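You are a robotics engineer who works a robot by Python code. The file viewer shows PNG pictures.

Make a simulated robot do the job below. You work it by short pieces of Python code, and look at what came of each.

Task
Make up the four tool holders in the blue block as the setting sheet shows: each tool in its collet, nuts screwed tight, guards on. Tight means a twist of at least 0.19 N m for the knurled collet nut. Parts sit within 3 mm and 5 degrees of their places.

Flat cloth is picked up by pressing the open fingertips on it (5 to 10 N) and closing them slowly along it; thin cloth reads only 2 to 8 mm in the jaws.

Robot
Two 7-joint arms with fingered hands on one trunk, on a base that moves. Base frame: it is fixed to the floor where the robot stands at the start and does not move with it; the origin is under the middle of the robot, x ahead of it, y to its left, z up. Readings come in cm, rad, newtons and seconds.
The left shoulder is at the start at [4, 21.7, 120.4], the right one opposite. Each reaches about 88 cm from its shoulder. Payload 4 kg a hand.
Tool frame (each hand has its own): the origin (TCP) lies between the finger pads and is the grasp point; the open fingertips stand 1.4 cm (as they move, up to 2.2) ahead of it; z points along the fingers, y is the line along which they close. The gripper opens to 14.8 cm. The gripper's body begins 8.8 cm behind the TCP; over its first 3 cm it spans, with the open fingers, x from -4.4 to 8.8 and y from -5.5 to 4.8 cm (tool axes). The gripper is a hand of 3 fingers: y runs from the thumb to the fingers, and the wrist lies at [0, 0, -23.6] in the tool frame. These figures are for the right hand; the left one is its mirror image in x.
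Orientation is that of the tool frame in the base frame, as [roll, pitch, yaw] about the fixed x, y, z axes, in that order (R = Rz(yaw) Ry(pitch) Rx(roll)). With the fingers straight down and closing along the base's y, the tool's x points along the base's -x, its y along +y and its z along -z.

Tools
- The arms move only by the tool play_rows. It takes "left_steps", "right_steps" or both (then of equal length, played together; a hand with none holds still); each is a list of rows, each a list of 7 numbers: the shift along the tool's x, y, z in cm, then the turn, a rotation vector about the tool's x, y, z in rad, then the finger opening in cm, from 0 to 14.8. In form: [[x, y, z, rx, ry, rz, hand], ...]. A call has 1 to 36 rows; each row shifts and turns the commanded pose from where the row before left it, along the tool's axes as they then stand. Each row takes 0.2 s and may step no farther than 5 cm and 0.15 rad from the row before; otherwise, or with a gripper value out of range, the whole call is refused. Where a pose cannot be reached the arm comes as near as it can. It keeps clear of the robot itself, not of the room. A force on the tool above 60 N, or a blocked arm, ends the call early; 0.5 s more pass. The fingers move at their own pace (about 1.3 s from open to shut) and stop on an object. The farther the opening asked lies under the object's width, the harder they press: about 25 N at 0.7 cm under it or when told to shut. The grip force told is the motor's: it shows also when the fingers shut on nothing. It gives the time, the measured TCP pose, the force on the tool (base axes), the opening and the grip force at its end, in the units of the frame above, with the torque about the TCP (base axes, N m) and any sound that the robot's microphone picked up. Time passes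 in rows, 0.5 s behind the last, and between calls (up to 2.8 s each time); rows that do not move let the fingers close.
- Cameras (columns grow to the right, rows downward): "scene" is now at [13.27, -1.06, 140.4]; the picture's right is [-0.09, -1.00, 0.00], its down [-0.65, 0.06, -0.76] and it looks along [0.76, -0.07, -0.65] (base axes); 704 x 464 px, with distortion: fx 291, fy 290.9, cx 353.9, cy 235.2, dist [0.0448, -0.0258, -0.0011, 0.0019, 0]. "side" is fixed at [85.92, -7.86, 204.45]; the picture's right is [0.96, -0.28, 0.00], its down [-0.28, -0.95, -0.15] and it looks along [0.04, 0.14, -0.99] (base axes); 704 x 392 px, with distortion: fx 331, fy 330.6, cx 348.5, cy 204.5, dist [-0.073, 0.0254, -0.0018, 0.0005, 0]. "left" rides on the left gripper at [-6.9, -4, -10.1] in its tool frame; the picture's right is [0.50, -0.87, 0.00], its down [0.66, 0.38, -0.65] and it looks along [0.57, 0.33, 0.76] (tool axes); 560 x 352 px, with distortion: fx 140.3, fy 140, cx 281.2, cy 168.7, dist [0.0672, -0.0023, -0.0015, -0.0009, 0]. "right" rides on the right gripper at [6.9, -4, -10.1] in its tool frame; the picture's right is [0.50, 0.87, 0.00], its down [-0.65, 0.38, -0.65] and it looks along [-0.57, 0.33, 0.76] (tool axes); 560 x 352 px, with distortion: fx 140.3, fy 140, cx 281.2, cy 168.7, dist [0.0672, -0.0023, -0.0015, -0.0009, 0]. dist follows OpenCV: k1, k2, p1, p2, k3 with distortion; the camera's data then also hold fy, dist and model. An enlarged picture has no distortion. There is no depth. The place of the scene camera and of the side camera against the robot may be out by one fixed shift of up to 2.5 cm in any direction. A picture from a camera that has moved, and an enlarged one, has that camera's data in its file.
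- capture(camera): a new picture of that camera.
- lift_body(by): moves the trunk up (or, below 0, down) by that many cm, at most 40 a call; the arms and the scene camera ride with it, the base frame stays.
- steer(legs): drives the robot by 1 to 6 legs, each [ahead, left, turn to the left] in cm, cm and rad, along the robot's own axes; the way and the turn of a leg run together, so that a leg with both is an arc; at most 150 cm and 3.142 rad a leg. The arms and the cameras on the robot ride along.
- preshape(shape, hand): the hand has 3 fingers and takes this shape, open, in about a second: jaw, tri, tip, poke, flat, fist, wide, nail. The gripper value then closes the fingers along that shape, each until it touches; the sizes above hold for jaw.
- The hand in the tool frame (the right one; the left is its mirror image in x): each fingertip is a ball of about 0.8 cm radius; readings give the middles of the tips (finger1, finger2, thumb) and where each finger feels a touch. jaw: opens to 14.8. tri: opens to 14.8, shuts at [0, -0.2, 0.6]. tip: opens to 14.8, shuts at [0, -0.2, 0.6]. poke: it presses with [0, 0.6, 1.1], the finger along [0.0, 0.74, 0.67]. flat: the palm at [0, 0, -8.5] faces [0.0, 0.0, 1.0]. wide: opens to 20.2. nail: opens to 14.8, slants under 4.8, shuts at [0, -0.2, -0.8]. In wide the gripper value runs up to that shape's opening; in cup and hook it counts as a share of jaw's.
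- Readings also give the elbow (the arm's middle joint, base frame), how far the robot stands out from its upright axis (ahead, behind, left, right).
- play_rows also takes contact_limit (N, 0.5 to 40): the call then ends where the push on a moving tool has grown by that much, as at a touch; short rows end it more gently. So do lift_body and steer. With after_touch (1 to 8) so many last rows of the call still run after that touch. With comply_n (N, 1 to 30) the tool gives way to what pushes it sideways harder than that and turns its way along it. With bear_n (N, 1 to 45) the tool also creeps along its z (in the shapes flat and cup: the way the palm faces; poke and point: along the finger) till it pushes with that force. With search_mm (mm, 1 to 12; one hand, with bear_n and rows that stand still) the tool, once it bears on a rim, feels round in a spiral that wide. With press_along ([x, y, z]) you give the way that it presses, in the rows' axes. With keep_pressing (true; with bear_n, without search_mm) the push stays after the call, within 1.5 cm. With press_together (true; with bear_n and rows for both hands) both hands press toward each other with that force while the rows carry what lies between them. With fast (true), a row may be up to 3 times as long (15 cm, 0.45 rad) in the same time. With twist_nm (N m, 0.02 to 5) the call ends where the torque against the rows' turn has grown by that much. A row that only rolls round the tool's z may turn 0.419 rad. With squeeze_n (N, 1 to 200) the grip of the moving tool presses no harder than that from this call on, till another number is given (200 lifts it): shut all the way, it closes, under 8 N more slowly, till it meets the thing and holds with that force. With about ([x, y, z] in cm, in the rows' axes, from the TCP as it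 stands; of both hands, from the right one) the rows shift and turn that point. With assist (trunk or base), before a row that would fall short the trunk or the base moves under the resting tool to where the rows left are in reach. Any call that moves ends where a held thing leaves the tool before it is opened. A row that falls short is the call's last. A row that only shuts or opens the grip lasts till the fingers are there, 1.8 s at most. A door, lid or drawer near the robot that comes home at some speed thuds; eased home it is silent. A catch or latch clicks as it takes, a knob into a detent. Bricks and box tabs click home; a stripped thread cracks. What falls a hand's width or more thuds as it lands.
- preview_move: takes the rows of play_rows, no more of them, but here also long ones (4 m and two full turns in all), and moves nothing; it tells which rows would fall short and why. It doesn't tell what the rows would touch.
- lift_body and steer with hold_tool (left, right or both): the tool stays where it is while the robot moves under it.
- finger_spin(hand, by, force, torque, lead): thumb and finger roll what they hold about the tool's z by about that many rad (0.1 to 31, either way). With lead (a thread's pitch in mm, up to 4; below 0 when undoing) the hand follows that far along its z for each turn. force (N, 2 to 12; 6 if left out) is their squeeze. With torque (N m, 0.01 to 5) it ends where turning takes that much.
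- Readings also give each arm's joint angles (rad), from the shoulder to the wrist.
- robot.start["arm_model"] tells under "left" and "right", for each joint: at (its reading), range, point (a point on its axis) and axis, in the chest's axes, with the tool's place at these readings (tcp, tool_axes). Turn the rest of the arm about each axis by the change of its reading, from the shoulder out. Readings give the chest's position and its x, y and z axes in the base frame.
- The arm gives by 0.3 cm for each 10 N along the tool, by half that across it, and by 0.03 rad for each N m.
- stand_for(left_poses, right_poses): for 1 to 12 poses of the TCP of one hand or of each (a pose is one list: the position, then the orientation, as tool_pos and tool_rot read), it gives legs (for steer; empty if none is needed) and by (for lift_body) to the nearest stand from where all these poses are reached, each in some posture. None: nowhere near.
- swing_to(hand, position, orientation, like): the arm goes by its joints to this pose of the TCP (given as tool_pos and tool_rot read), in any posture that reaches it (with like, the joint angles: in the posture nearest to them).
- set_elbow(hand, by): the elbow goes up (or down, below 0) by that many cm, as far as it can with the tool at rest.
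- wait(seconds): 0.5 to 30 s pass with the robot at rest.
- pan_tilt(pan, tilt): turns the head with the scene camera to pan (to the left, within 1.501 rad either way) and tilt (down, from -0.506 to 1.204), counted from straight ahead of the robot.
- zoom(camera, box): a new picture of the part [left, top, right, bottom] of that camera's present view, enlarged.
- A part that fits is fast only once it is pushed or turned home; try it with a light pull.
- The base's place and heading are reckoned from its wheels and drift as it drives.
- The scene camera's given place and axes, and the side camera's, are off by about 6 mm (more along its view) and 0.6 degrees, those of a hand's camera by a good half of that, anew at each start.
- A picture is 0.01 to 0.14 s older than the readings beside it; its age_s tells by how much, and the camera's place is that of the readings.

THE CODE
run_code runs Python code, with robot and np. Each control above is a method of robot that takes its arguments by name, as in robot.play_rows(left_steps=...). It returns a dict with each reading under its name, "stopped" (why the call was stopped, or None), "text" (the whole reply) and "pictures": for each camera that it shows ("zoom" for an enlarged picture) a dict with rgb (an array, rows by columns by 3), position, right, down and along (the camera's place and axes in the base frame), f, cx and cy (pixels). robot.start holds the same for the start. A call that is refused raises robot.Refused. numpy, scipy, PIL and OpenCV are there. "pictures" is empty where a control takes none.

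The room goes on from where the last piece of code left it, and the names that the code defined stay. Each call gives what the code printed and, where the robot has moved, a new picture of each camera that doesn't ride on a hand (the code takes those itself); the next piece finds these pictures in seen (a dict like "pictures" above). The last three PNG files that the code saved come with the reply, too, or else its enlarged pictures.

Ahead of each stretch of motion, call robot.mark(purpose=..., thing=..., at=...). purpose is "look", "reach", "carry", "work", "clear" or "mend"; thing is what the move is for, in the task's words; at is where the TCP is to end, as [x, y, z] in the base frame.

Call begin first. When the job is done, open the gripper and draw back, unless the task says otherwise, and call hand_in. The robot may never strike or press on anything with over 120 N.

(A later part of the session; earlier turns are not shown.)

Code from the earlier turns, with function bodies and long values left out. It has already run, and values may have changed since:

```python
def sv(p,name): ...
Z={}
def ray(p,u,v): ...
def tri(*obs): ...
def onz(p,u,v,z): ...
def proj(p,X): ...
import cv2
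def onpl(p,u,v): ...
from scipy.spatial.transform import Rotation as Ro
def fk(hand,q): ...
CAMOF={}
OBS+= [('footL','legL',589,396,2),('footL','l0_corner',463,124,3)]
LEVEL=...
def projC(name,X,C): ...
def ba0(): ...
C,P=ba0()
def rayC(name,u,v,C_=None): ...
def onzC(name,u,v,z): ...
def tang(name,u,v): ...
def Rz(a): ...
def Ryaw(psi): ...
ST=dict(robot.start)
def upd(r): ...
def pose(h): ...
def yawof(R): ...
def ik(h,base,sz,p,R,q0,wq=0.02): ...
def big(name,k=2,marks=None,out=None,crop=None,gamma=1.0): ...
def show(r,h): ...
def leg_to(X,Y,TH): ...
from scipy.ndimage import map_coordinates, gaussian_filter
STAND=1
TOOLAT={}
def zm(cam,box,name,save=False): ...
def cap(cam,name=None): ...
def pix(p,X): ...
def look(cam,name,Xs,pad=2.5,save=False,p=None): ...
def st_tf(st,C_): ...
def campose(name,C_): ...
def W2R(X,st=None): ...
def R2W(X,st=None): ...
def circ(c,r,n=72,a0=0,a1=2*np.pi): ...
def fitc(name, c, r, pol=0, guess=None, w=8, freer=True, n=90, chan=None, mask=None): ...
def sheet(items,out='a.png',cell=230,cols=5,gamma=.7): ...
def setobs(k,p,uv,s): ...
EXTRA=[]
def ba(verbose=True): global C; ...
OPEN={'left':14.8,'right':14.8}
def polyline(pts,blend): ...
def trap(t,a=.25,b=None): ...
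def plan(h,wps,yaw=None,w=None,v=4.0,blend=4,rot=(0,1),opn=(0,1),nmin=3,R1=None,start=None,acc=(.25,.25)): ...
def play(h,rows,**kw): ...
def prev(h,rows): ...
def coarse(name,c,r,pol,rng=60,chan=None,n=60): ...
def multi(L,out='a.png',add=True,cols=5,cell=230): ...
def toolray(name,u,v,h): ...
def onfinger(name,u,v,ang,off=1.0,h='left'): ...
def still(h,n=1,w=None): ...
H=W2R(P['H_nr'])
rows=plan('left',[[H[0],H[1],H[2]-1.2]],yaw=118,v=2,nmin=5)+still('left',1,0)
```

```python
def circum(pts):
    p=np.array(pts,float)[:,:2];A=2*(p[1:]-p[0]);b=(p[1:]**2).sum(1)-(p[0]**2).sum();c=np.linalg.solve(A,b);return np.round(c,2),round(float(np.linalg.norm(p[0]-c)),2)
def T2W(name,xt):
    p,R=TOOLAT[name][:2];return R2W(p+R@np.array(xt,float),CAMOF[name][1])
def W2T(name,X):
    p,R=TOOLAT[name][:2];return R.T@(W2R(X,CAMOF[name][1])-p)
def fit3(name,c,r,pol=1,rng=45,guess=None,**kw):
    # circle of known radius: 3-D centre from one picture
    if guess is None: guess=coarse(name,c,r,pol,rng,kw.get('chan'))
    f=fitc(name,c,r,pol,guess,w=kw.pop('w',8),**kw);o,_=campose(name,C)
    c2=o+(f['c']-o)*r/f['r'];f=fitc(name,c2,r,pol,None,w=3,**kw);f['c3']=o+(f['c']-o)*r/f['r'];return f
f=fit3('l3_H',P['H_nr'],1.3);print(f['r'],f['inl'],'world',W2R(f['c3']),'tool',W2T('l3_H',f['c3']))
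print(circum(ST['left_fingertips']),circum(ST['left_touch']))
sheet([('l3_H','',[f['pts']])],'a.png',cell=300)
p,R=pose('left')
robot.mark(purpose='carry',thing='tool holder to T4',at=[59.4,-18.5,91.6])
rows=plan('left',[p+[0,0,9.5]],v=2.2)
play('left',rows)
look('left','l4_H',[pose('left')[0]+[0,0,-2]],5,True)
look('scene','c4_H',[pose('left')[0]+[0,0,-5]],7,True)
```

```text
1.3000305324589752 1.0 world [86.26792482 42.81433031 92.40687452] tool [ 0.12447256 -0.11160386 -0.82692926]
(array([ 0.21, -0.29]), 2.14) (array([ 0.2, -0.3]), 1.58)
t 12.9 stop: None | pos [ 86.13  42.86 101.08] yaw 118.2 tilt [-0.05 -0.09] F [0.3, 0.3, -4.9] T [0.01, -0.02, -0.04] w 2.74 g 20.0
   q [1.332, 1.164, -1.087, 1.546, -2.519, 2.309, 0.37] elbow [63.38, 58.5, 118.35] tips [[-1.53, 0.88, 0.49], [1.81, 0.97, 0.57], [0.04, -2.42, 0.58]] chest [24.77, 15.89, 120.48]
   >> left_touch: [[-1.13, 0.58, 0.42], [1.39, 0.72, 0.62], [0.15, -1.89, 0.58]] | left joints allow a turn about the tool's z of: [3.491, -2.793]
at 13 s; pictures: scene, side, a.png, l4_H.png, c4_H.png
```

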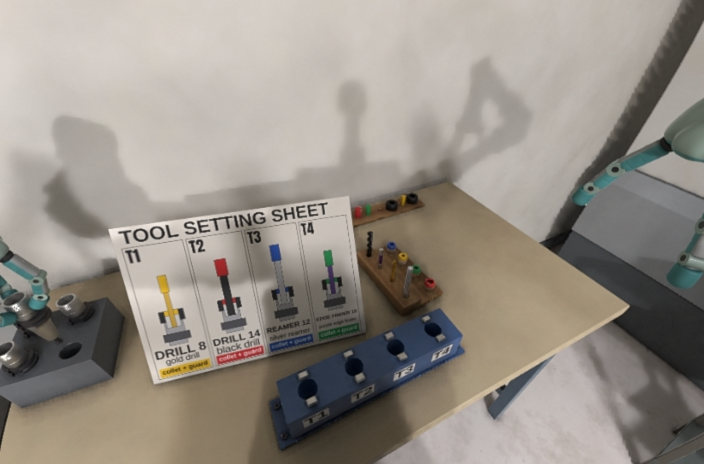

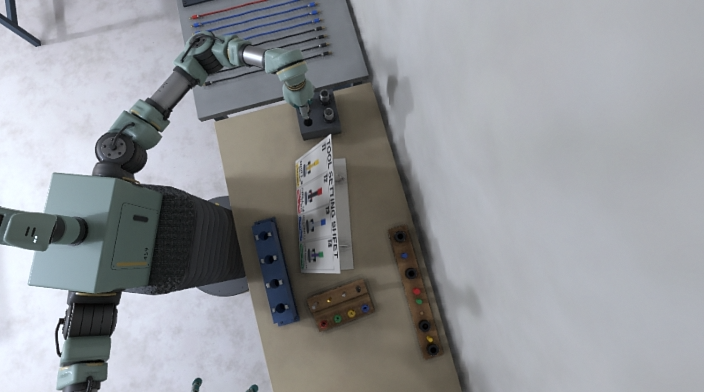

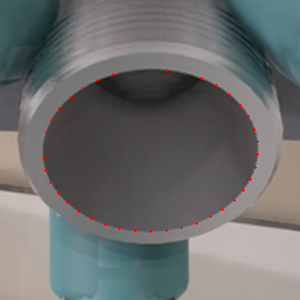

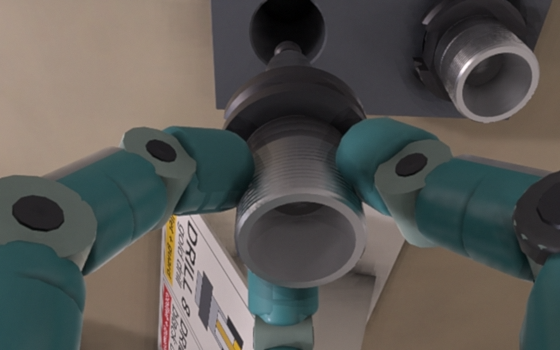

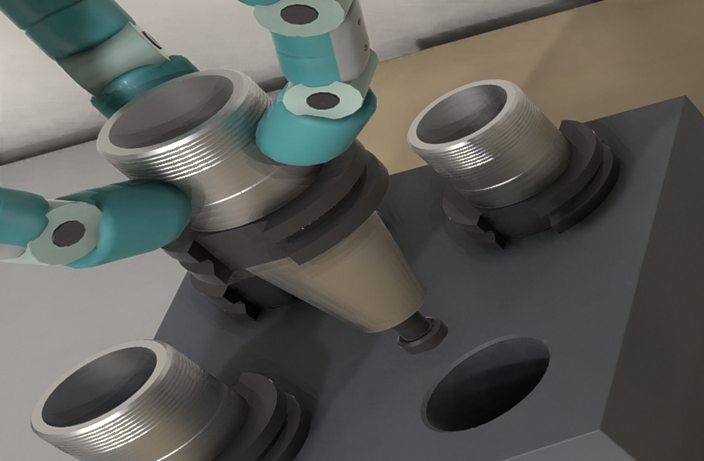

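```python
f=fit3('l4_H',T2W('l4_H',[.12,-.11,-.83]),1.3,rng=20);print(f['inl'],'rim tool',W2T('l4_H',f['c3']))
o1,d1=rayC('l4_H',288,52);o2,d2=rayC('c4_H',421,331)
def tri2(rs):
    A=np.zeros((3,3));b=np.zeros(3)
    for o,d in rs: M=np.eye(3)-np.outer(d,d);A+=M;b+=M@o
    x=np.linalg.solve(A,b);return x,[float(np.linalg.norm(np.cross(x-o,d))) for o,d in rs]
x,e=tri2([(o1,d1),(o2,d2)]);print('stud',W2R(x),e,W2T('l4_H',x))
off=np.array([.16,-.18,0])
def aim(X,yaw,off): return np.array(X,float)-Ryaw(np.radians(yaw))@np.array(off,float)
T=W2R(P['T4']);tg=aim([T[0],T[1],100.5],120.6,off)
rows=plan('left',[[67,34,101.6],[60.5,0,101.6],tg],yaw=120.6,v=4.5,blend=14)
prev('left',rows)
play('left',rows)
cap('left','a.png')
```

```text
0.8888888888888888 rim tool [ 0.33071655 -0.33617314 -0.7501173 ]
stud [86.40292378 43.1752304  90.63722513] [0.12232008964179479, 0.12232008964177504] [-0.15943653 -0.40606445 10.44198718]
preview(22 rows): every row is in reach
left fingertips at the last pose, as now bent (base frame): [[57.5, -17.6, 100.0], [59.1, -20.4, 99.9], [61.1, -17.2, 99.9]]
t 17.9 stop: None | pos [ 59.01 -18.6  100.4 ] yaw 120.7 tilt [-0.25  0.25] F [-0.3, 0.3, -4.7] T [-0.03, 0.01, -0.03] w 2.67 g 19.8
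   q [1.557, -0.304, -1.403, 1.138, -2.391, 2.133, 1.614] elbow [62.42, 9.41, 120.17] tips [[-1.32, 0.77, 0.52], [1.81, 0.97, 0.57], [0.04, -2.42, 0.58]] chest [24.75, 15.56, 120.38]
   >> left_touch: [[-1.02, 0.55, 0.53], [1.51, 0.62, 0.66], [0.09, -1.9, 0.57]] | left joints allow a turn about the tool's z of: [4.712, -1.571]
at 18 s; pictures: scene, side, a.png
```

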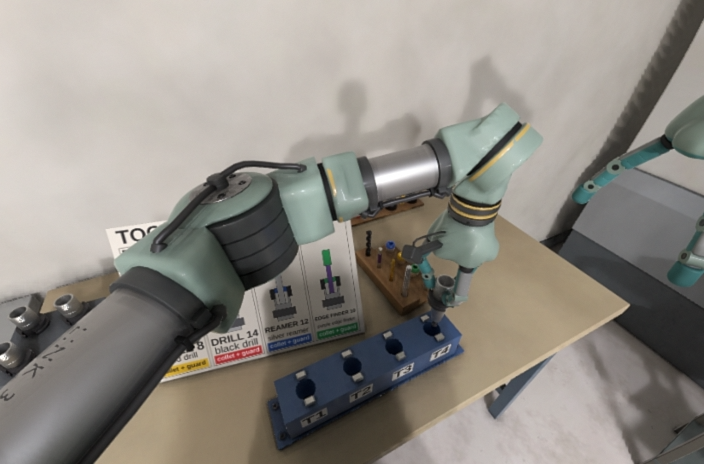

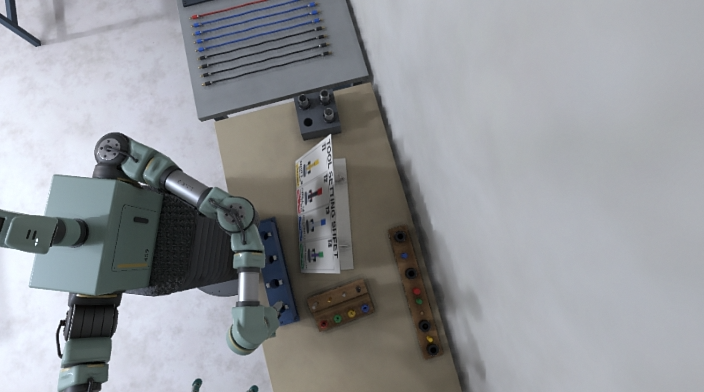

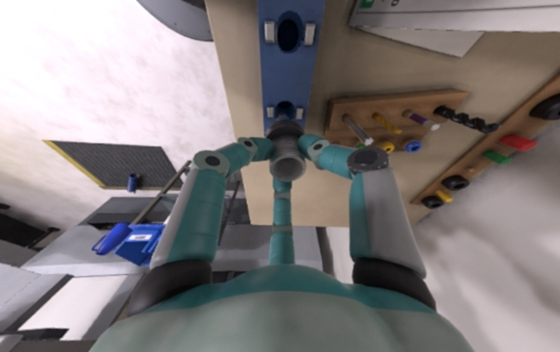

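```python
p,R=pose('left')
look('left','l5_H',[p+[0,0,1],p+[0,0,-13]],2.5,True)
look('left','l5_T3',[W2R(P['T3'])],3.5)
look('scene','c5_H',[p+[0,0,0],p+[0,0,-13]],3,True)
look('side','s5_H',[p+[0,0,0],p+[0,0,-13]],5,True)
```

```text
at 18 s; pictures: l5_H.png, c5_H.png, s5_H.png
```

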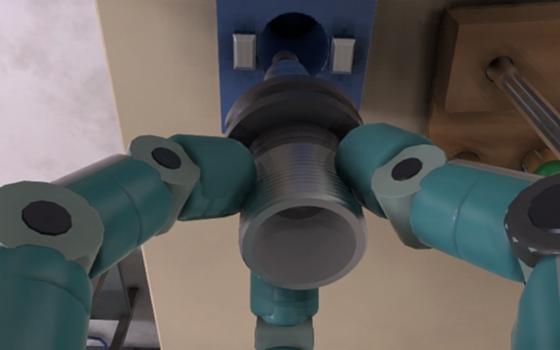

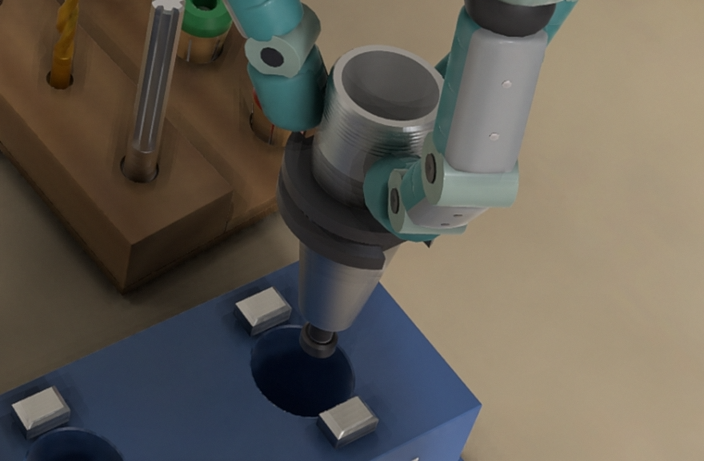

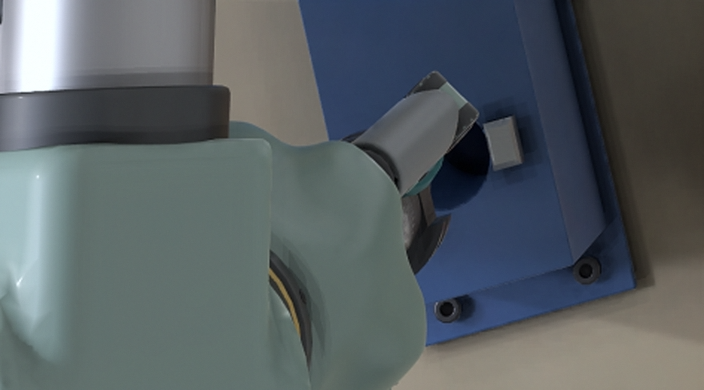

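```python
multi([('T3','l5_T3',1.625,1,None),('T4','l5_H',1.625,1,(295,43),dict(freer=False))],'a.png');ba()
for k in ['T1','T2','T3','T4']: print(k,np.round(W2R(P[k]),2))
f=fit3('l5_H',T2W('l5_H',[.3,-.3,-.8]),1.3,rng=20);print(f['inl'],'rim tool',W2T('l5_H',f['c3']))
g=fit3('c5_H',f['c3'],1.3,rng=30);print(g['inl'],'rim scene',W2T('l5_H',g['c3']))
x,e=tri2([rayC('l5_H',*f['uv']),rayC('c5_H',*g['uv'])]);print('rim',W2R(x),e,W2T('l5_H',x))
xs,e=tri2([rayC('l5_H',284,59),rayC('c5_H',318,340)]);print('stud',W2R(xs),e,W2T('l5_H',xs))
d=(x-xs)/np.linalg.norm(x-xs);print('lean',np.degrees(d[:2]),np.linalg.norm(x-xs))
print('T4 by scene',W2R(fitc('c5_H',P['T4'],1.625,1,(303,371),freer=False)['c']))
big('l5_H',3,gamma=.55,crop=(190,0,400,200),out='b.png');big('c5_H',3,gamma=.55,crop=(220,100,480,461),out='c.png')
```

```text
T3 l5_T3 uv [290. 172.] r 1.578 inl 0.39 d [ 0.14 -0.05]
T4 l5_H uv [292.2  50.1] r 1.625 inl 0.52 d [-0.05 -0.01]
cost 24.9 n 133
scene [-0.   -0.17  1.18] [ 0.0006  0.0007 -0.0007] sd [0.3  0.32 0.43]
side [-0.32  0.07 -0.03] [ 0.0067 -0.0025 -0.0025] sd [0.33 0.31 0.4 ]
left [-0.05 -0.06  0.16] [ 0.0003 -0.001  -0.0046] sd [0.07 0.12 0.14]
right [ 0.11  0.2  -0.15] [-0.0013  0.0009  0.0017] sd [0.14 0.15 0.16]
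shift [ 1.33 -0.24 -1.69] {1: ([-0.0746, 0.0363, 0.0044], [0.01, 0.06, -0.0])}
T1 [60.19  6.95 87.53]
T2 [59.97 -1.53 87.53]
T3 [ 59.76 -10.01  87.52]
T4 [ 59.52 -18.48  87.54]
0.8222222222222222 rim tool [ 0.39636344 -0.36677091 -0.64829177]
0.9333333333333333 rim scene [ 1.26817792 -0.66417357  0.00260903]
rim [ 59.5056554  -18.37241385 101.5842393 ] [0.061936184438726435, 0.06193618443873017] [ 0.05024574 -0.54049677 -1.18542443]
stud [ 58.9631563  -17.89076988  90.51411345] [0.08422776721549377, 0.08422776721551327] [-0.57442883 -0.33755138  9.88898605]
lean [ 2.81268521 -2.47521013] 11.093870949685229
T4 by scene [ 59.56168458 -18.46893579  87.53789591]
at 18 s; pictures: a.png, b.png, c.png
```

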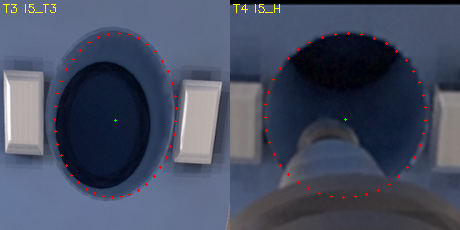

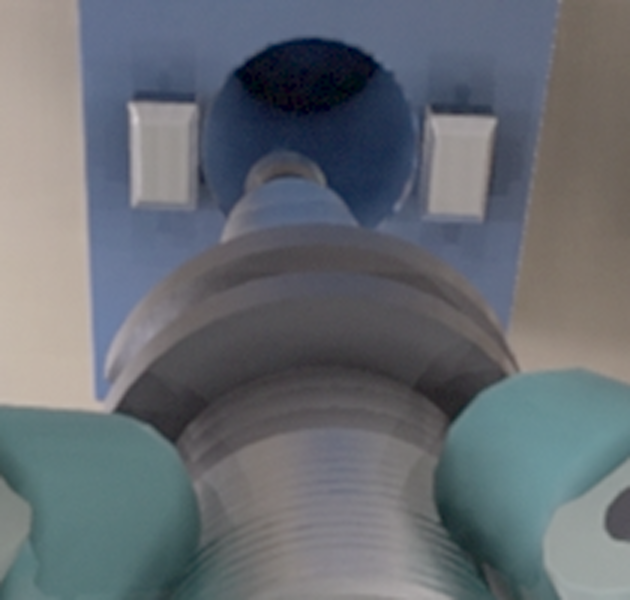

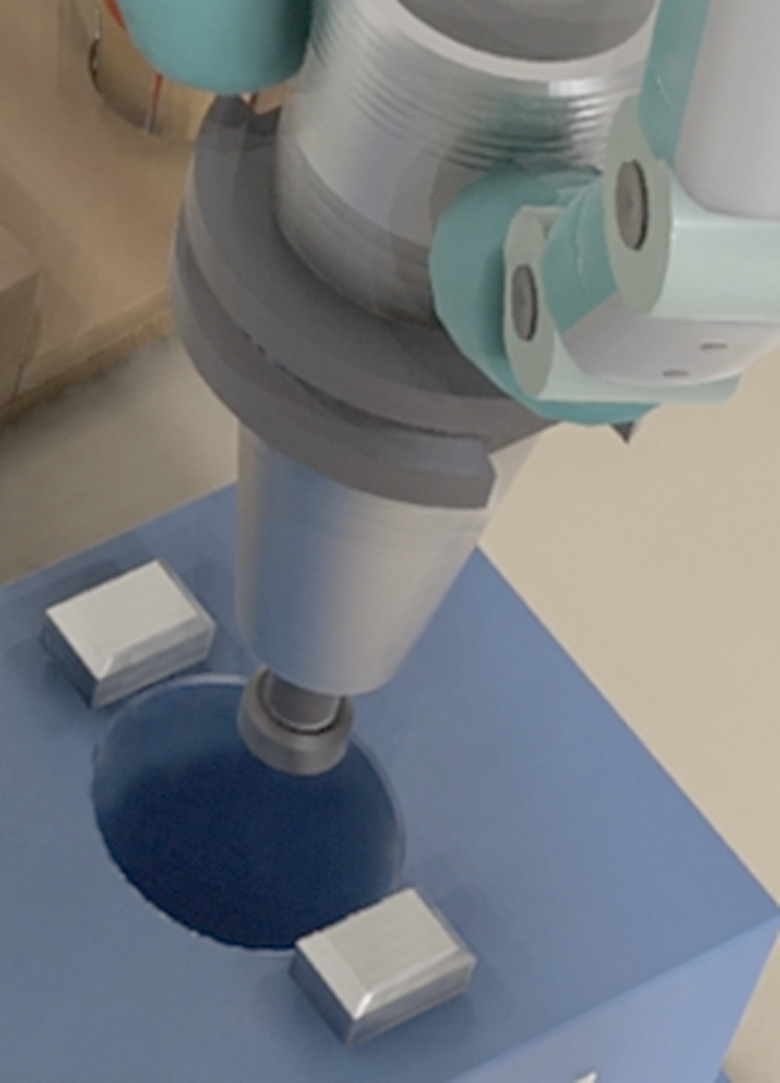

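```python
OBS[:]=[o for o in OBS if o[1] not in('l5_T3','l5_H')]
def keyc(name,X,thr=None,rad=None):
    # centre of a key's bright top
    im=np.asarray(Z[name]['rgb']).astype(float);uv=projC(name,X,C);o,_=campose(name,C);s=Z[name]['f']/np.linalg.norm(o-X)
    m=((im[...,0]>.8*im[...,2])&(im[...,0]>70)).astype(np.uint8);n,lab,stt,cen=cv2.connectedComponentsWithStats(m)
    i=min(range(1,n),key=lambda i:np.linalg.norm(cen[i]-uv)+(1e3 if stt[i,4]<.3*s*s else 0));return cen[i]
for k,u,v in[('k4n',190+165/3,153/3),('k4f',190+459/3,165/3)]: setobs(k,'l5_H',(u,v),1.5)
for k,p_,u,v in[('k4n','c1_T34',576,229),('k4f','c1_T34',466,84),('k1n','c1_T12',229,394),('k1f','c1_T12',170,220)]: setobs(k,p_,(u,v),1.5)
EXTRA.append(lambda X,C_:np.concatenate([((X('k4n')+X('k4f'))/2-X('T4'))[:2],((X('k1n')+X('k1f'))/2-X('T1'))[:2]])/.03)
LEVEL.append(['k1n','k1f','k4n','k4f'])
ba()
for k in ['T1','T2','T3','T4','k4n','k4f']: print(k,np.round(W2R(P[k]),2))
x,e=tri2([rayC('l5_H',*f['uv']),rayC('c5_H',*g['uv'])]);xs,e2=tri2([rayC('l5_H',285,60),rayC('c5_H',318.5,340)]);print(e,e2)
d=(x-xs)/np.linalg.norm(x-xs);print('lean',np.degrees(d[:2]))
def onplane(name,u,v,c,n):
    o,dd=rayC(name,u,v);return o+dd*((c-o)@n)/(dd@n)
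for hh in(4.9,5.1,5.3):
    c=x-hh*d;a=onplane('c5_H',382.7,269.3,c,d);b=onplane('c5_H',429.3,246.7,c,d);m=(a+b)/2-c
    print(hh,np.linalg.norm(a-c),np.linalg.norm(b-c),np.linalg.norm(a-b),'yaw mid',np.degrees(np.arctan2(-m[1],-m[0])),'yaw chord',np.degrees(np.arctan2(-(a-b)[0],(a-b)[1])))
k=P['k4f']-P['k4n'];t=P['T1']-P['T4'];print('keys',np.degrees(np.arctan2(k[1],k[0])),np.degrees(np.arctan2(-t[0],t[1])))
```

```text
cost 26.3 n 137
scene [-0.05 -0.2   1.18] [ 0.0006  0.0025 -0.0002] sd [0.3  0.33 0.43]
side [-0.35  0.11  0.03] [ 0.0059 -0.0025 -0.0009] sd [0.33 0.31 0.41]
left [-0.05 -0.04  0.21] [ 0.0002 -0.0024 -0.0022] sd [0.07 0.12 0.14]
right [ 0.21  0.2  -0.22] [-0.0007  0.0005  0.0024] sd [0.14 0.15 0.16]
shift [ 1.28 -0.16 -1.72] {1: ([-0.0966, -0.0338, 0.0047], [0.03, 0.06, -0.0])}
T1 [60.14  7.   87.58]
T2 [59.91 -1.46 87.58]
T3 [59.67 -9.93 87.59]
T4 [ 59.44 -18.39  87.59]
k4n [ 57.24 -18.32  88.28]
k4f [ 61.66 -18.45  88.31]
[0.027917896039865928, 0.027917896039868793] [0.054606762326739416, 0.05460676232676236]
lean [ 2.39389401 -1.64712044]
4.9 2.303419263662048 2.2906750594625787 1.694860174436959 yaw mid 0.10705244596783312 yaw chord 0.5013958414453766
5.1 2.158284245717273 2.2566014687116818 1.7034087506717253 yaw mid 4.157922845225217 yaw chord 0.5013958414454375
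5.3 2.0176246345951503 2.2366097389454733 1.7119573269064905 yaw mid 8.59224055576145 yaw chord 0.501395841445022
keys -1.3723651425080976 -1.3112269622009682
at 18 s; pictures: none, as the robot has not moved
```

```python
def align_rot(d):
    ax=np.cross(d,[0,0,1.]);s=np.linalg.norm(ax)
    return np.eye(3) if s<1e-9 else Ro.from_rotvec(ax/s*np.arcsin(s)).as_matrix()
p,R=pose('left');Rs,_=st_tf(STAND,C);dR=Rs.T@d
Q=Rz(np.radians(-1.4))@align_rot(dR);Rn=Q@R;c=W2R(x-4.95*d);T=W2R(P['T4'])
seat=T+Q@(p-c);print('seat TCP',seat)
robot.mark(purpose='carry',thing='tool holder into T4',at=seat.tolist())
rows=plan('left',[seat+[0,0,6.5],seat+[0,0,1.8]],yaw=np.degrees(yawof(Rn)),R1=Rn,v=2,rot=(0,.6),blend=2,acc=(.25,.1))
play('left',rows)
rows=plan('left',[seat+[0,0,-.5]],yaw=np.degrees(yawof(Rn)),R1=Rn,v=.4,acc=(.01,.01))
play('left',rows,contact_limit=7)
p,R=pose('left')
look('scene','c6_H',[p+[0,0,0],p+[0,0,-5]],4,True);look('left','l6_H',[p+[0,0,1],p+[0,0,-5]],3.5,True)
```

```text
seat TCP [ 59.01103921 -18.6492409   91.3564529 ]
t 20.5 stop: None | pos [ 59.03 -18.48  93.26] yaw 119.0 tilt [ 2.37 -1.37] F [-0.3, -0.8, -3.9] T [0.02, 0.02, 0.02] w 2.67 g 19.9
   q [1.428, -0.279, -1.489, 1.21, -2.445, 1.979, 1.712] elbow [62.66, 10.27, 115.63] tips [[-1.32, 0.77, 0.52], [1.81, 0.97, 0.57], [0.04, -2.42, 0.58]] chest [24.7, 15.56, 120.55]
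   >> left_touch: [[-1.03, 0.46, 0.52], [1.49, 0.74, 0.56], [0.09, -2.04, 0.6]] | left joints allow a turn about the tool's z of: [4.887, -1.396]
t 22.5 stop: stopped in row 7 (left hand): the force on the tool changed by as much as was asked; the commanded pose now lies on the row's line, as far along as the tool got | pos [ 59.09 -18.58  91.48] yaw 119.2 tilt [ 2.22 -1.78] F [-1.0, 2.2, -2.0] T [0.04, 0.04, 0.08] w 2.7 g 20.3
   q [1.395, -0.279, -1.501, 1.199, -2.454, 1.948, 1.721] elbow [62.41, 10.15, 114.54] tips [[-1.51, 0.8, 0.54], [1.81, 0.97, 0.57], [0.04, -2.42, 0.58]] chest [24.69, 15.59, 120.55]
   >> left_touch: [[-0.94, 0.55, 0.59], [1.35, 0.65, 0.7], [0.14, -1.86, 0.57]] | left joints allow a turn about the tool's z of: [4.887, -1.396] | stopped in row 7 (left hand): the force on the tool changed by as much as was asked; the commanded pose now lies on the row's line, as far along as the tool got
at 23 s; pictures: scene, side, c6_H.png, l6_H.png
```

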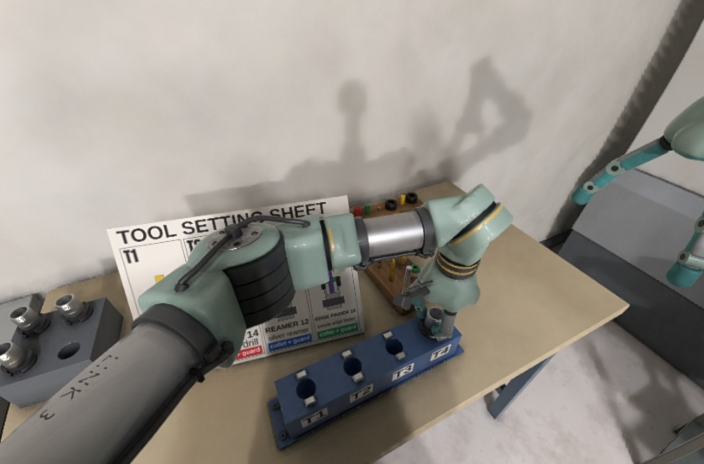

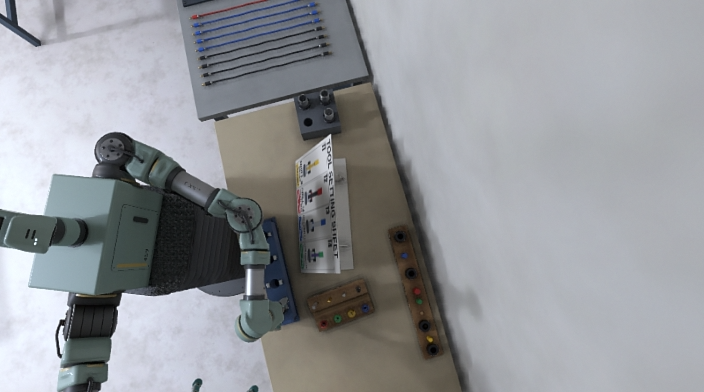

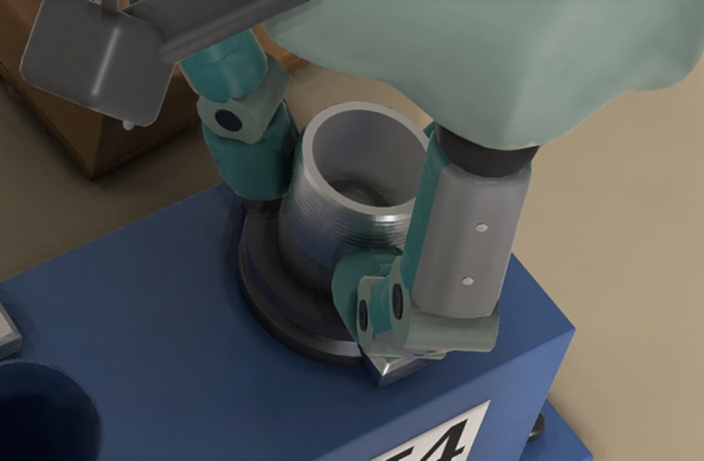

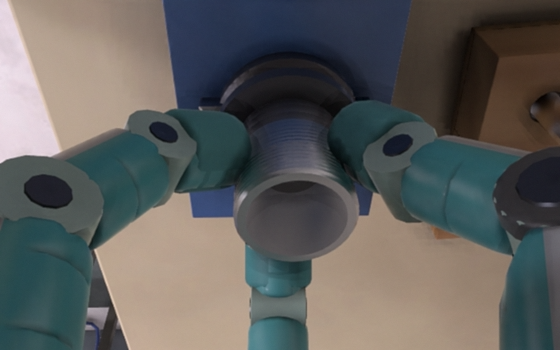

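```python
P['N4']=P['T4']+[0,0,5.05]
f=fitc('l6_H',P['N4'],1.3,1,coarse('l6_H',P['N4'],1.3,1,25),w=6);g=fitc('c6_H',P['N4'],1.3,1,coarse('c6_H',P['N4'],1.3,1,25),w=6,freer=False)
x,e=tri2([rayC('l6_H',*f['uv']),rayC('c6_H',*g['uv'])]);print(x-P['T4'],e,f['r'],f['inl'],g['inl'],'rack rim-top',P['H_nr'][2]-P['rack_nr'][2])
sheet([('l6_H','',[f['pts']]),('c6_H','',[g['pts']])],'a.png',cell=300)
big('c6_H',3,gamma=.5,crop=(200,180,520,420),out='b.png',marks=[(projC('c6_H',circ(P['T4'],2.3,60),C),(255,0,0))])
```

```text
[-0.16607012  0.31074893  5.62798688] [0.013778548323583276, 0.013778548323591384] 1.392252516981266 0.4888888888888889 0.8111111111111111 rack rim-top 5.08324627096988
at 23 s; pictures: a.png, b.png
```

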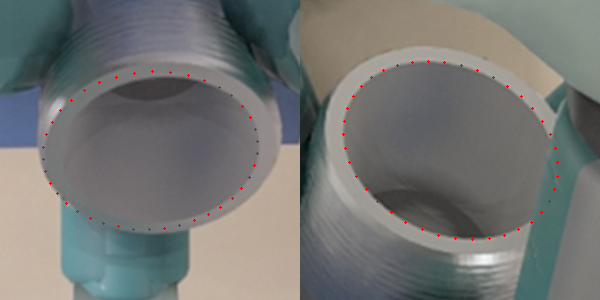

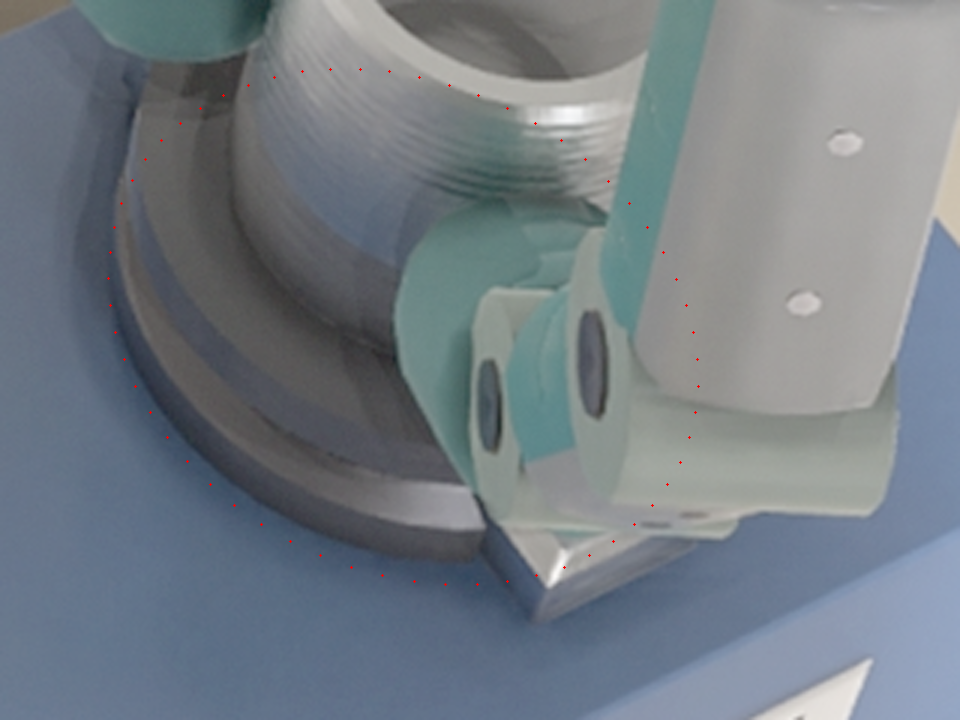

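```python
robot.mark(purpose='work',thing='tool holder in T4: press home',at=(pose('left')[0]-[0,0,.3]).tolist())
play('left',still('left',5),bear_n=6)
p,R=pose('left')
look('scene','c7_H',[p+[0,0,0],p+[0,0,-5]],4);look('left','l7_H',[p+[0,0,1],p+[0,0,-5]],3.5)
big('c7_H',3,gamma=.5,crop=(200,180,520,420),out='b.png',marks=[(projC('c7_H',circ(P['T4'],2.3,60),C),(255,0,0))])
```

```text
t 24.2 stop: None | pos [ 59.09 -18.57  91.45] yaw 119.2 tilt [ 2.12 -1.84] F [-0.5, 1.7, 1.0] T [0.05, 0.0, 0.04] w 2.77 g 20.4
   q [1.393, -0.279, -1.503, 1.199, -2.454, 1.946, 1.721] elbow [62.41, 10.15, 114.54] tips [[-1.51, 0.8, 0.54], [1.81, 0.97, 0.57], [0.04, -2.42, 0.58]] chest [24.59, 15.63, 120.49]
   >> left_touch: [[-0.97, 0.65, 0.62], [1.48, 0.7, 0.53], [0.15, -1.89, 0.6]] | left joints allow a turn about the tool's z of: [4.887, -1.396]
at 24 s; pictures: scene, side, b.png
```

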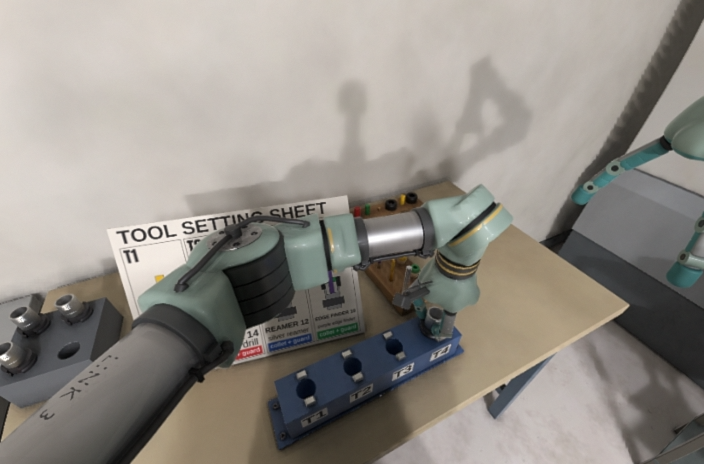

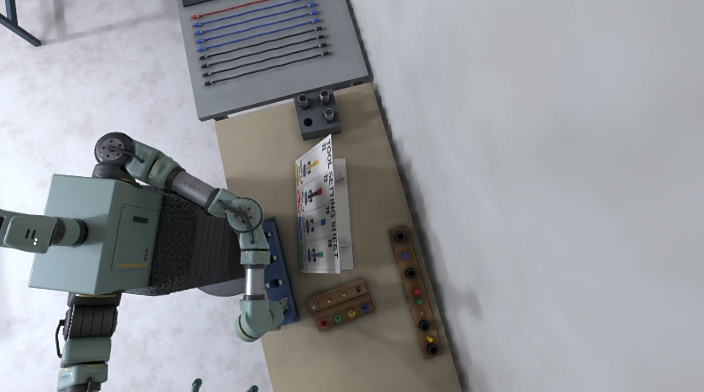

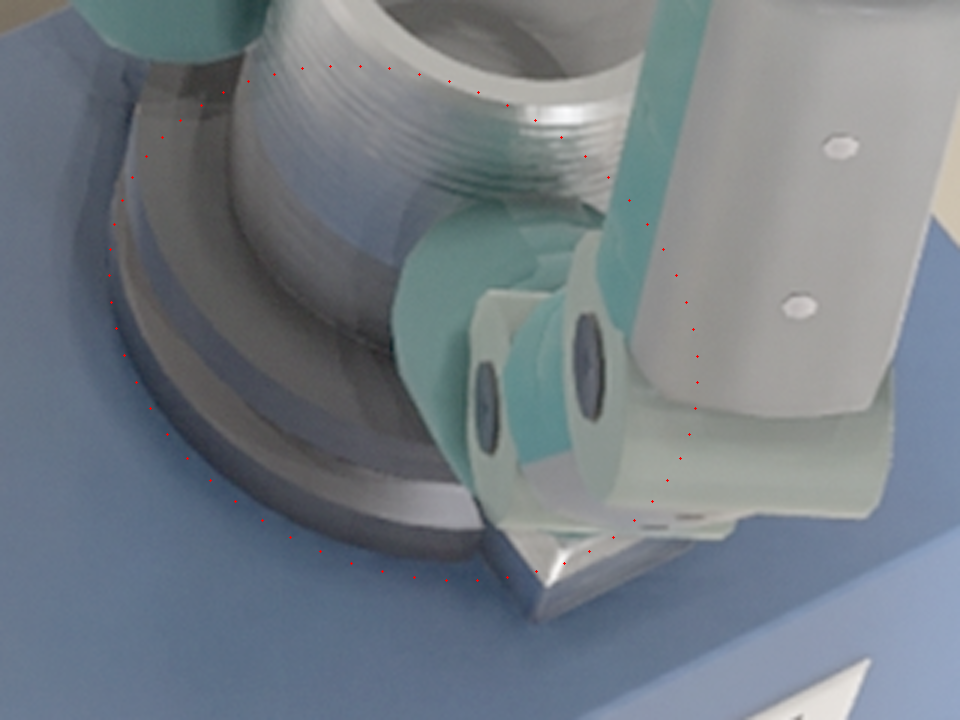

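```python
p,R=pose('left');H=W2R(P['H_nl']);tg=aim([H[0],H[1],96.3],118,[.15,-.2,0])
robot.mark(purpose='clear',thing='tool holder in T4',at=(p+[0,0,5]).tolist())
play('left',still('left',1,5.6))
robot.mark(purpose='reach',thing='tool holder for T3',at=[tg[0],tg[1],91.3])
rows=plan('left',[p+[0,0,7.5],[61,5,99],[69,37,99],[tg[0],tg[1],99],tg],yaw=118,v=4.6,blend=[3.5,12,12,3],acc=(.2,.2))
prev('left',rows)
play('left',rows)
for k in ['H_nl','H_fl','H_fr']: look('left','l8_'+k,[W2R(P[k])],2.6)
look('scene','c8_T4',[W2R(P['T4'])+[0,0,3]],5,True)
multi([('H_nl','l8_H_nl',1.3,1,None),('N4','c8_T4',1.3,1,None)],'a.png',add=False)
```

```text
t 26.3 stop: None | pos [ 59.11 -18.59  91.48] yaw 119.1 tilt [ 2.13 -1.76] F [-0.4, 0.2, 0.0] T [-0.01, 0.01, 0.0] w 5.64 g 0.2
   q [1.395, -0.278, -1.503, 1.201, -2.454, 1.944, 1.723] elbow [62.42, 10.15, 115.01] tips [[-3.1, 1.73, 0.64], [3.15, 1.82, 0.59], [0.02, -3.44, 0.5]] chest [24.6, 15.6, 120.49]
   >> left joints allow a turn about the tool's z of: [4.887, -1.396]
preview(24 rows): every row is in reach
left fingertips at the last pose, as now bent (base frame): [[83.1, 52.1, 95.4], [86.1, 46.6, 95.4], [89.3, 51.8, 95.5]]
t 32.3 stop: None | pos [86.13 50.2  96.15] yaw 118.2 tilt [-0.08 -0.17] F [-1.1, -0.5, 0.6] T [-0.01, -0.01, 0.0] w 5.66 g 0.0
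   q [1.435, 1.304, -1.415, 1.466, -2.232, 1.934, 0.405] elbow [60.52, 62.02, 119.49] tips [[-3.1, 1.73, 0.64], [3.15, 1.82, 0.59], [0.02, -3.44, 0.5]] chest [24.69, 15.94, 120.67]
   >> left joints allow a turn about the tool's z of: [3.491, -2.618]
H_nl l8_H_nl uv [292.5 166.3] r 1.276 inl 1.0 d [0.04 0.15]
N4 c8_T4 uv [381.1 194.3] r 1.289 inl 1.0 d [ 0.1  -0.03]
at 32 s; pictures: scene, side, c8_T4.png, a.png
```

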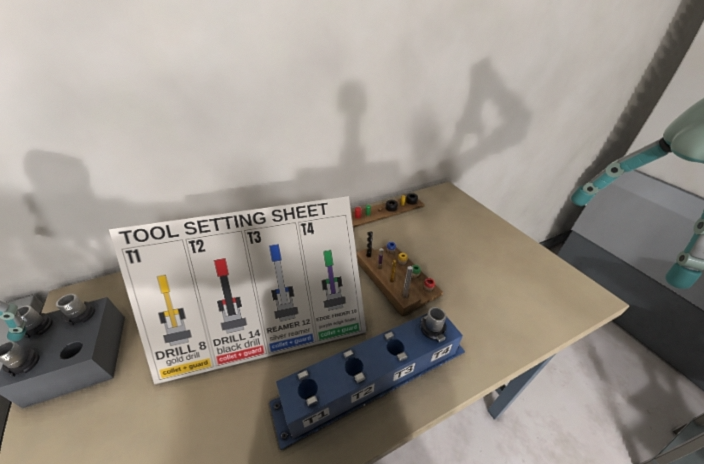

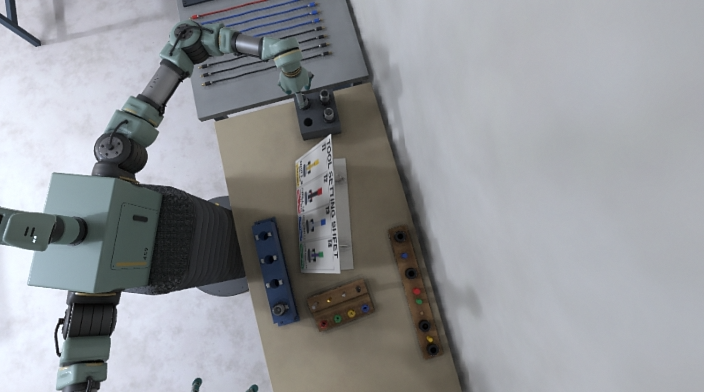

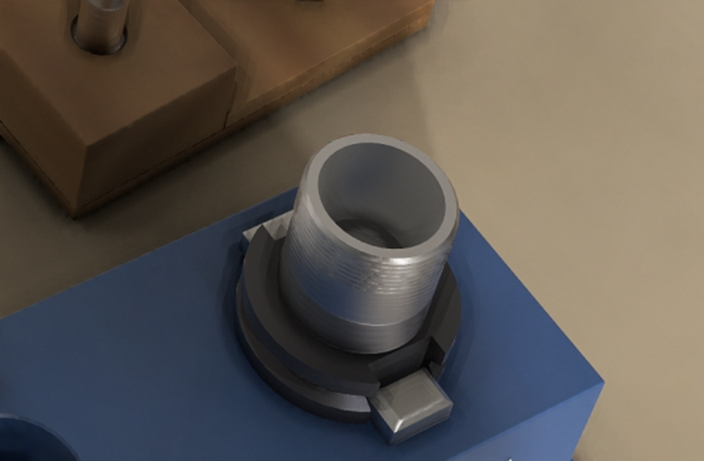

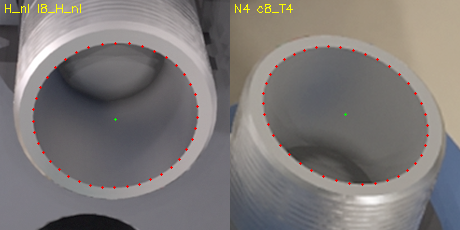

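```python
def grab_holder(k,pic):
    f=fit3(pic,P[k],1.295,rng=40);H=W2R(f['c3']);print(k,f['inl'],H,W2R(P[k]))
    assert f['inl']>.85
    tg=aim([H[0],H[1],H[2]-1.0],118,[.12,-.2,0])
    play('left',plan('left',[tg],yaw=118,v=2,nmin=5)+still('left',1,0),squeeze_n=20)
    print(circum(ST['left_touch']))
    look('left','lg_'+k,[H],2.8);f=fit3('lg_'+k,R2W(H),1.295,rng=30);print('rim tool',f['inl'],W2T('lg_'+k,f['c3']))
grab_holder('H_nl','l8_H_nl')
def carry_holder(k):
    p,R=pose('left');T=W2R(P[k]);tg=aim([T[0],T[1],100.3],120.2,[.15,-.25,0])
    robot.mark(purpose='carry',thing='tool holder to '+k,at=[tg[0],tg[1],91.4])
    play('left',plan('left',[p+[0,0,7.5]],v=2.4,acc=(.4,.01)) + [] ) if False else None
    rows=plan('left',[p+[0,0,11],[68,36,102.3],[61,max(T[1]+10,5),101.5],tg],yaw=120.2,v=3.6,blend=[3,14,10],rot=(.25,.9),acc=(.25,.2))
    prev('left',rows);play('left',rows)
    p,R=pose('left')
    look('left','lh_'+k,[p+[0,0,1],p+[0,0,-13]],2.5,True);look('scene','ch_'+k,[p+[0,0,0],p+[0,0,-13]],3,True)
carry_holder('T3')
```

```text
H_nl 1.0 [86.77380971 50.05633179 92.42531648] [86.72723087 50.0194113  92.62084768]
t 35.6 stop: None | pos [86.49 50.03 91.18] yaw 118.2 tilt [0.05 0.22] F [-1.3, -0.1, 0.0] T [0.0, -0.03, 0.04] w 3.14 g 13.9
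   q [1.312, 1.279, -1.407, 1.436, -2.19, 1.782, 0.471] elbow [60.79, 61.67, 117.95] tips [[-1.51, 0.91, 0.51], [1.86, 1.04, 0.55], [-0.01, -2.44, 0.51]] chest [24.7, 15.95, 120.67]
   >> left_touch: [[-1.09, 0.62, 0.45], [1.35, 0.77, 0.5], [0.09, -1.93, 0.54]] | left joints allow a turn about the tool's z of: [3.491, -2.618]
(array([ 0.19, -0.33]), 1.6)
rim tool 1.0 [ 0.10716719 -0.19252993 -1.3359824 ]
preview(29 rows): every row is in reach
left fingertips at the last pose, as now bent (base frame): [[57.8, -9.0, 100.0], [59.3, -11.9, 100.0], [61.5, -8.6, 100.0]]
t 42.7 stop: None | pos [ 59.26  -9.84 100.59] yaw 119.7 tilt [0.16 0.02] F [0.2, -0.1, -5.0] T [0.01, -0.01, 0.01] w 2.97 g 20.3
   q [1.539, -0.051, -1.415, 1.595, -2.347, 2.142, 1.798] elbow [68.05, 16.58, 120.33] tips [[-1.29, 0.77, 0.44], [1.79, 1.06, 0.43], [0.0, -2.38, 0.53]] chest [24.61, 15.61, 120.71]
   >> left_touch: [[-1.01, 0.62, 0.46], [1.41, 0.7, 0.54], [0.12, -1.9, 0.44]] | left joints allow a turn about the tool's z of: [4.887, -1.571]
at 43 s; pictures: scene, side, lh_T3.png, ch_T3.png
```

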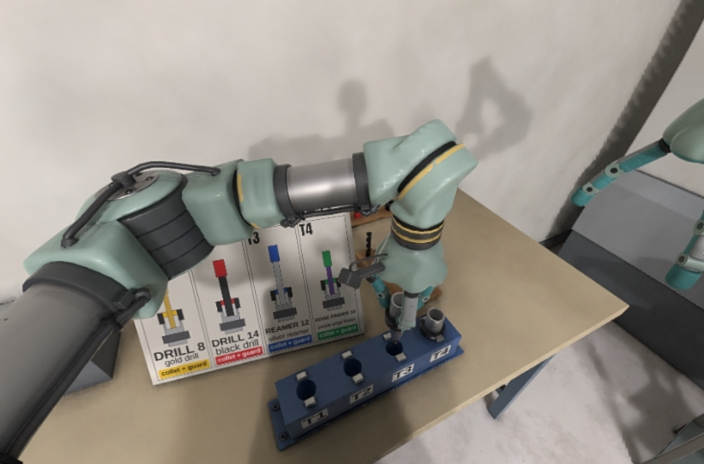

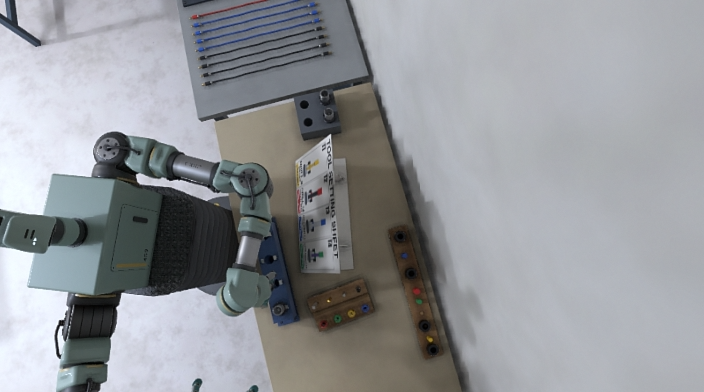

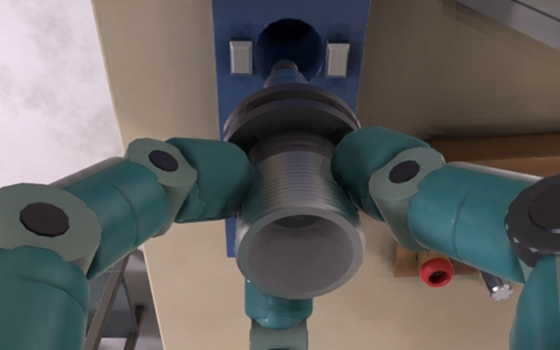

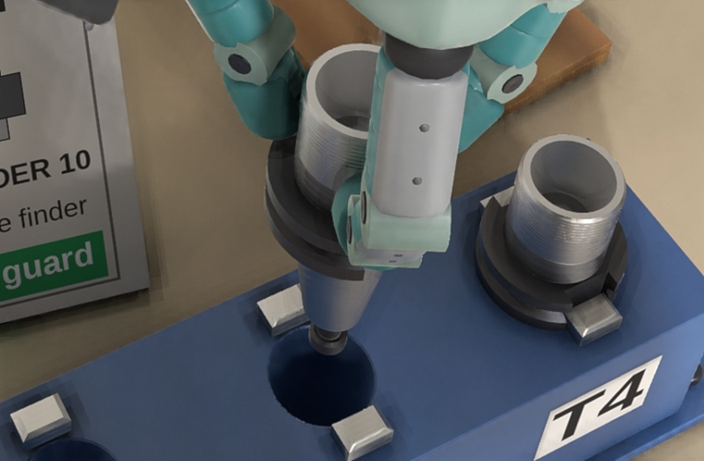

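```python
def meas_holder(k,studl,studc,keyl,keyr,corner=None,rimg=None):
    l,c_='lh_'+k,'ch_'+k
    f=fit3(l,T2W(l,[.35,-.35,-1.2]),1.295,rng=25);print('rim',f['inl'],W2T(l,f['c3']))
    # socket from the key tops in the hand picture
    zk=P['k4n'][2];a=onzC(l,*keyl,zk);b=onzC(l,*keyr,zk);Tm=(a+b)/2;print('keys dist',np.linalg.norm(a-b),'socket by hand cam - model',(Tm-P[k])[:2])
    Tm[2]=P[k][2]
    xs,e=tri2([rayC(l,*studl),rayC(c_,*studc)]);x=f['c3']
    if rimg is not None:
        g=fitc(c_,x,1.295,1,rimg,w=6,freer=False);x2,e2=tri2([rayC(l,*f['uv']),rayC(c_,*g['uv'])]);print('rim by two',g['inl'],W2T(l,x2),e2)
        sheet([(l,'',[f['pts']]),(c_,'',[g['pts']])],'a.png',cell=300)
    d=(x-xs)/np.linalg.norm(x-xs);print('stud',W2T(l,xs),e,'lean',np.degrees(d[:2]),'len',np.linalg.norm(x-xs))
    if corner is not None:
        cc=x-4.95*d;a=onplane(c_,*corner,cc,d)-cc;print('corner r',np.linalg.norm(a),'yaw',np.degrees(np.arctan2(-a[1],-a[0]))+21.7)
    return x,d,Tm
x,d,Tm=meas_holder('T3',(285.5,67),(328,339),(241,56),(337.5,59),(364,279),(352,90))
big('lh_T3',3,gamma=.55,crop=(190,0,400,200),out='b.png');big('ch_T3',3,gamma=.55,crop=(220,100,480,461),out='c.png')
```

```text
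rim 0.7888888888888889 [ 0.29014524 -0.32676955 -1.05041986]
keys dist 4.396578015873339 socket by hand cam - model [-0.0220299   0.10616034]
rim by two 0.15555555555555556 [-0.21785053 -0.58141924 -1.6908414 ] [0.010254517844921159, 0.010254517844921821]
stud [-0.12725403 -0.25120736 10.27235808] [0.09791070601490917, 0.09791070601490778] lean [ 1.22887685 -1.66159118] len 11.33072072109754
corner r 2.0999216052684138 yaw -1.4216070732389277
at 43 s; pictures: a.png, b.png, c.png
```

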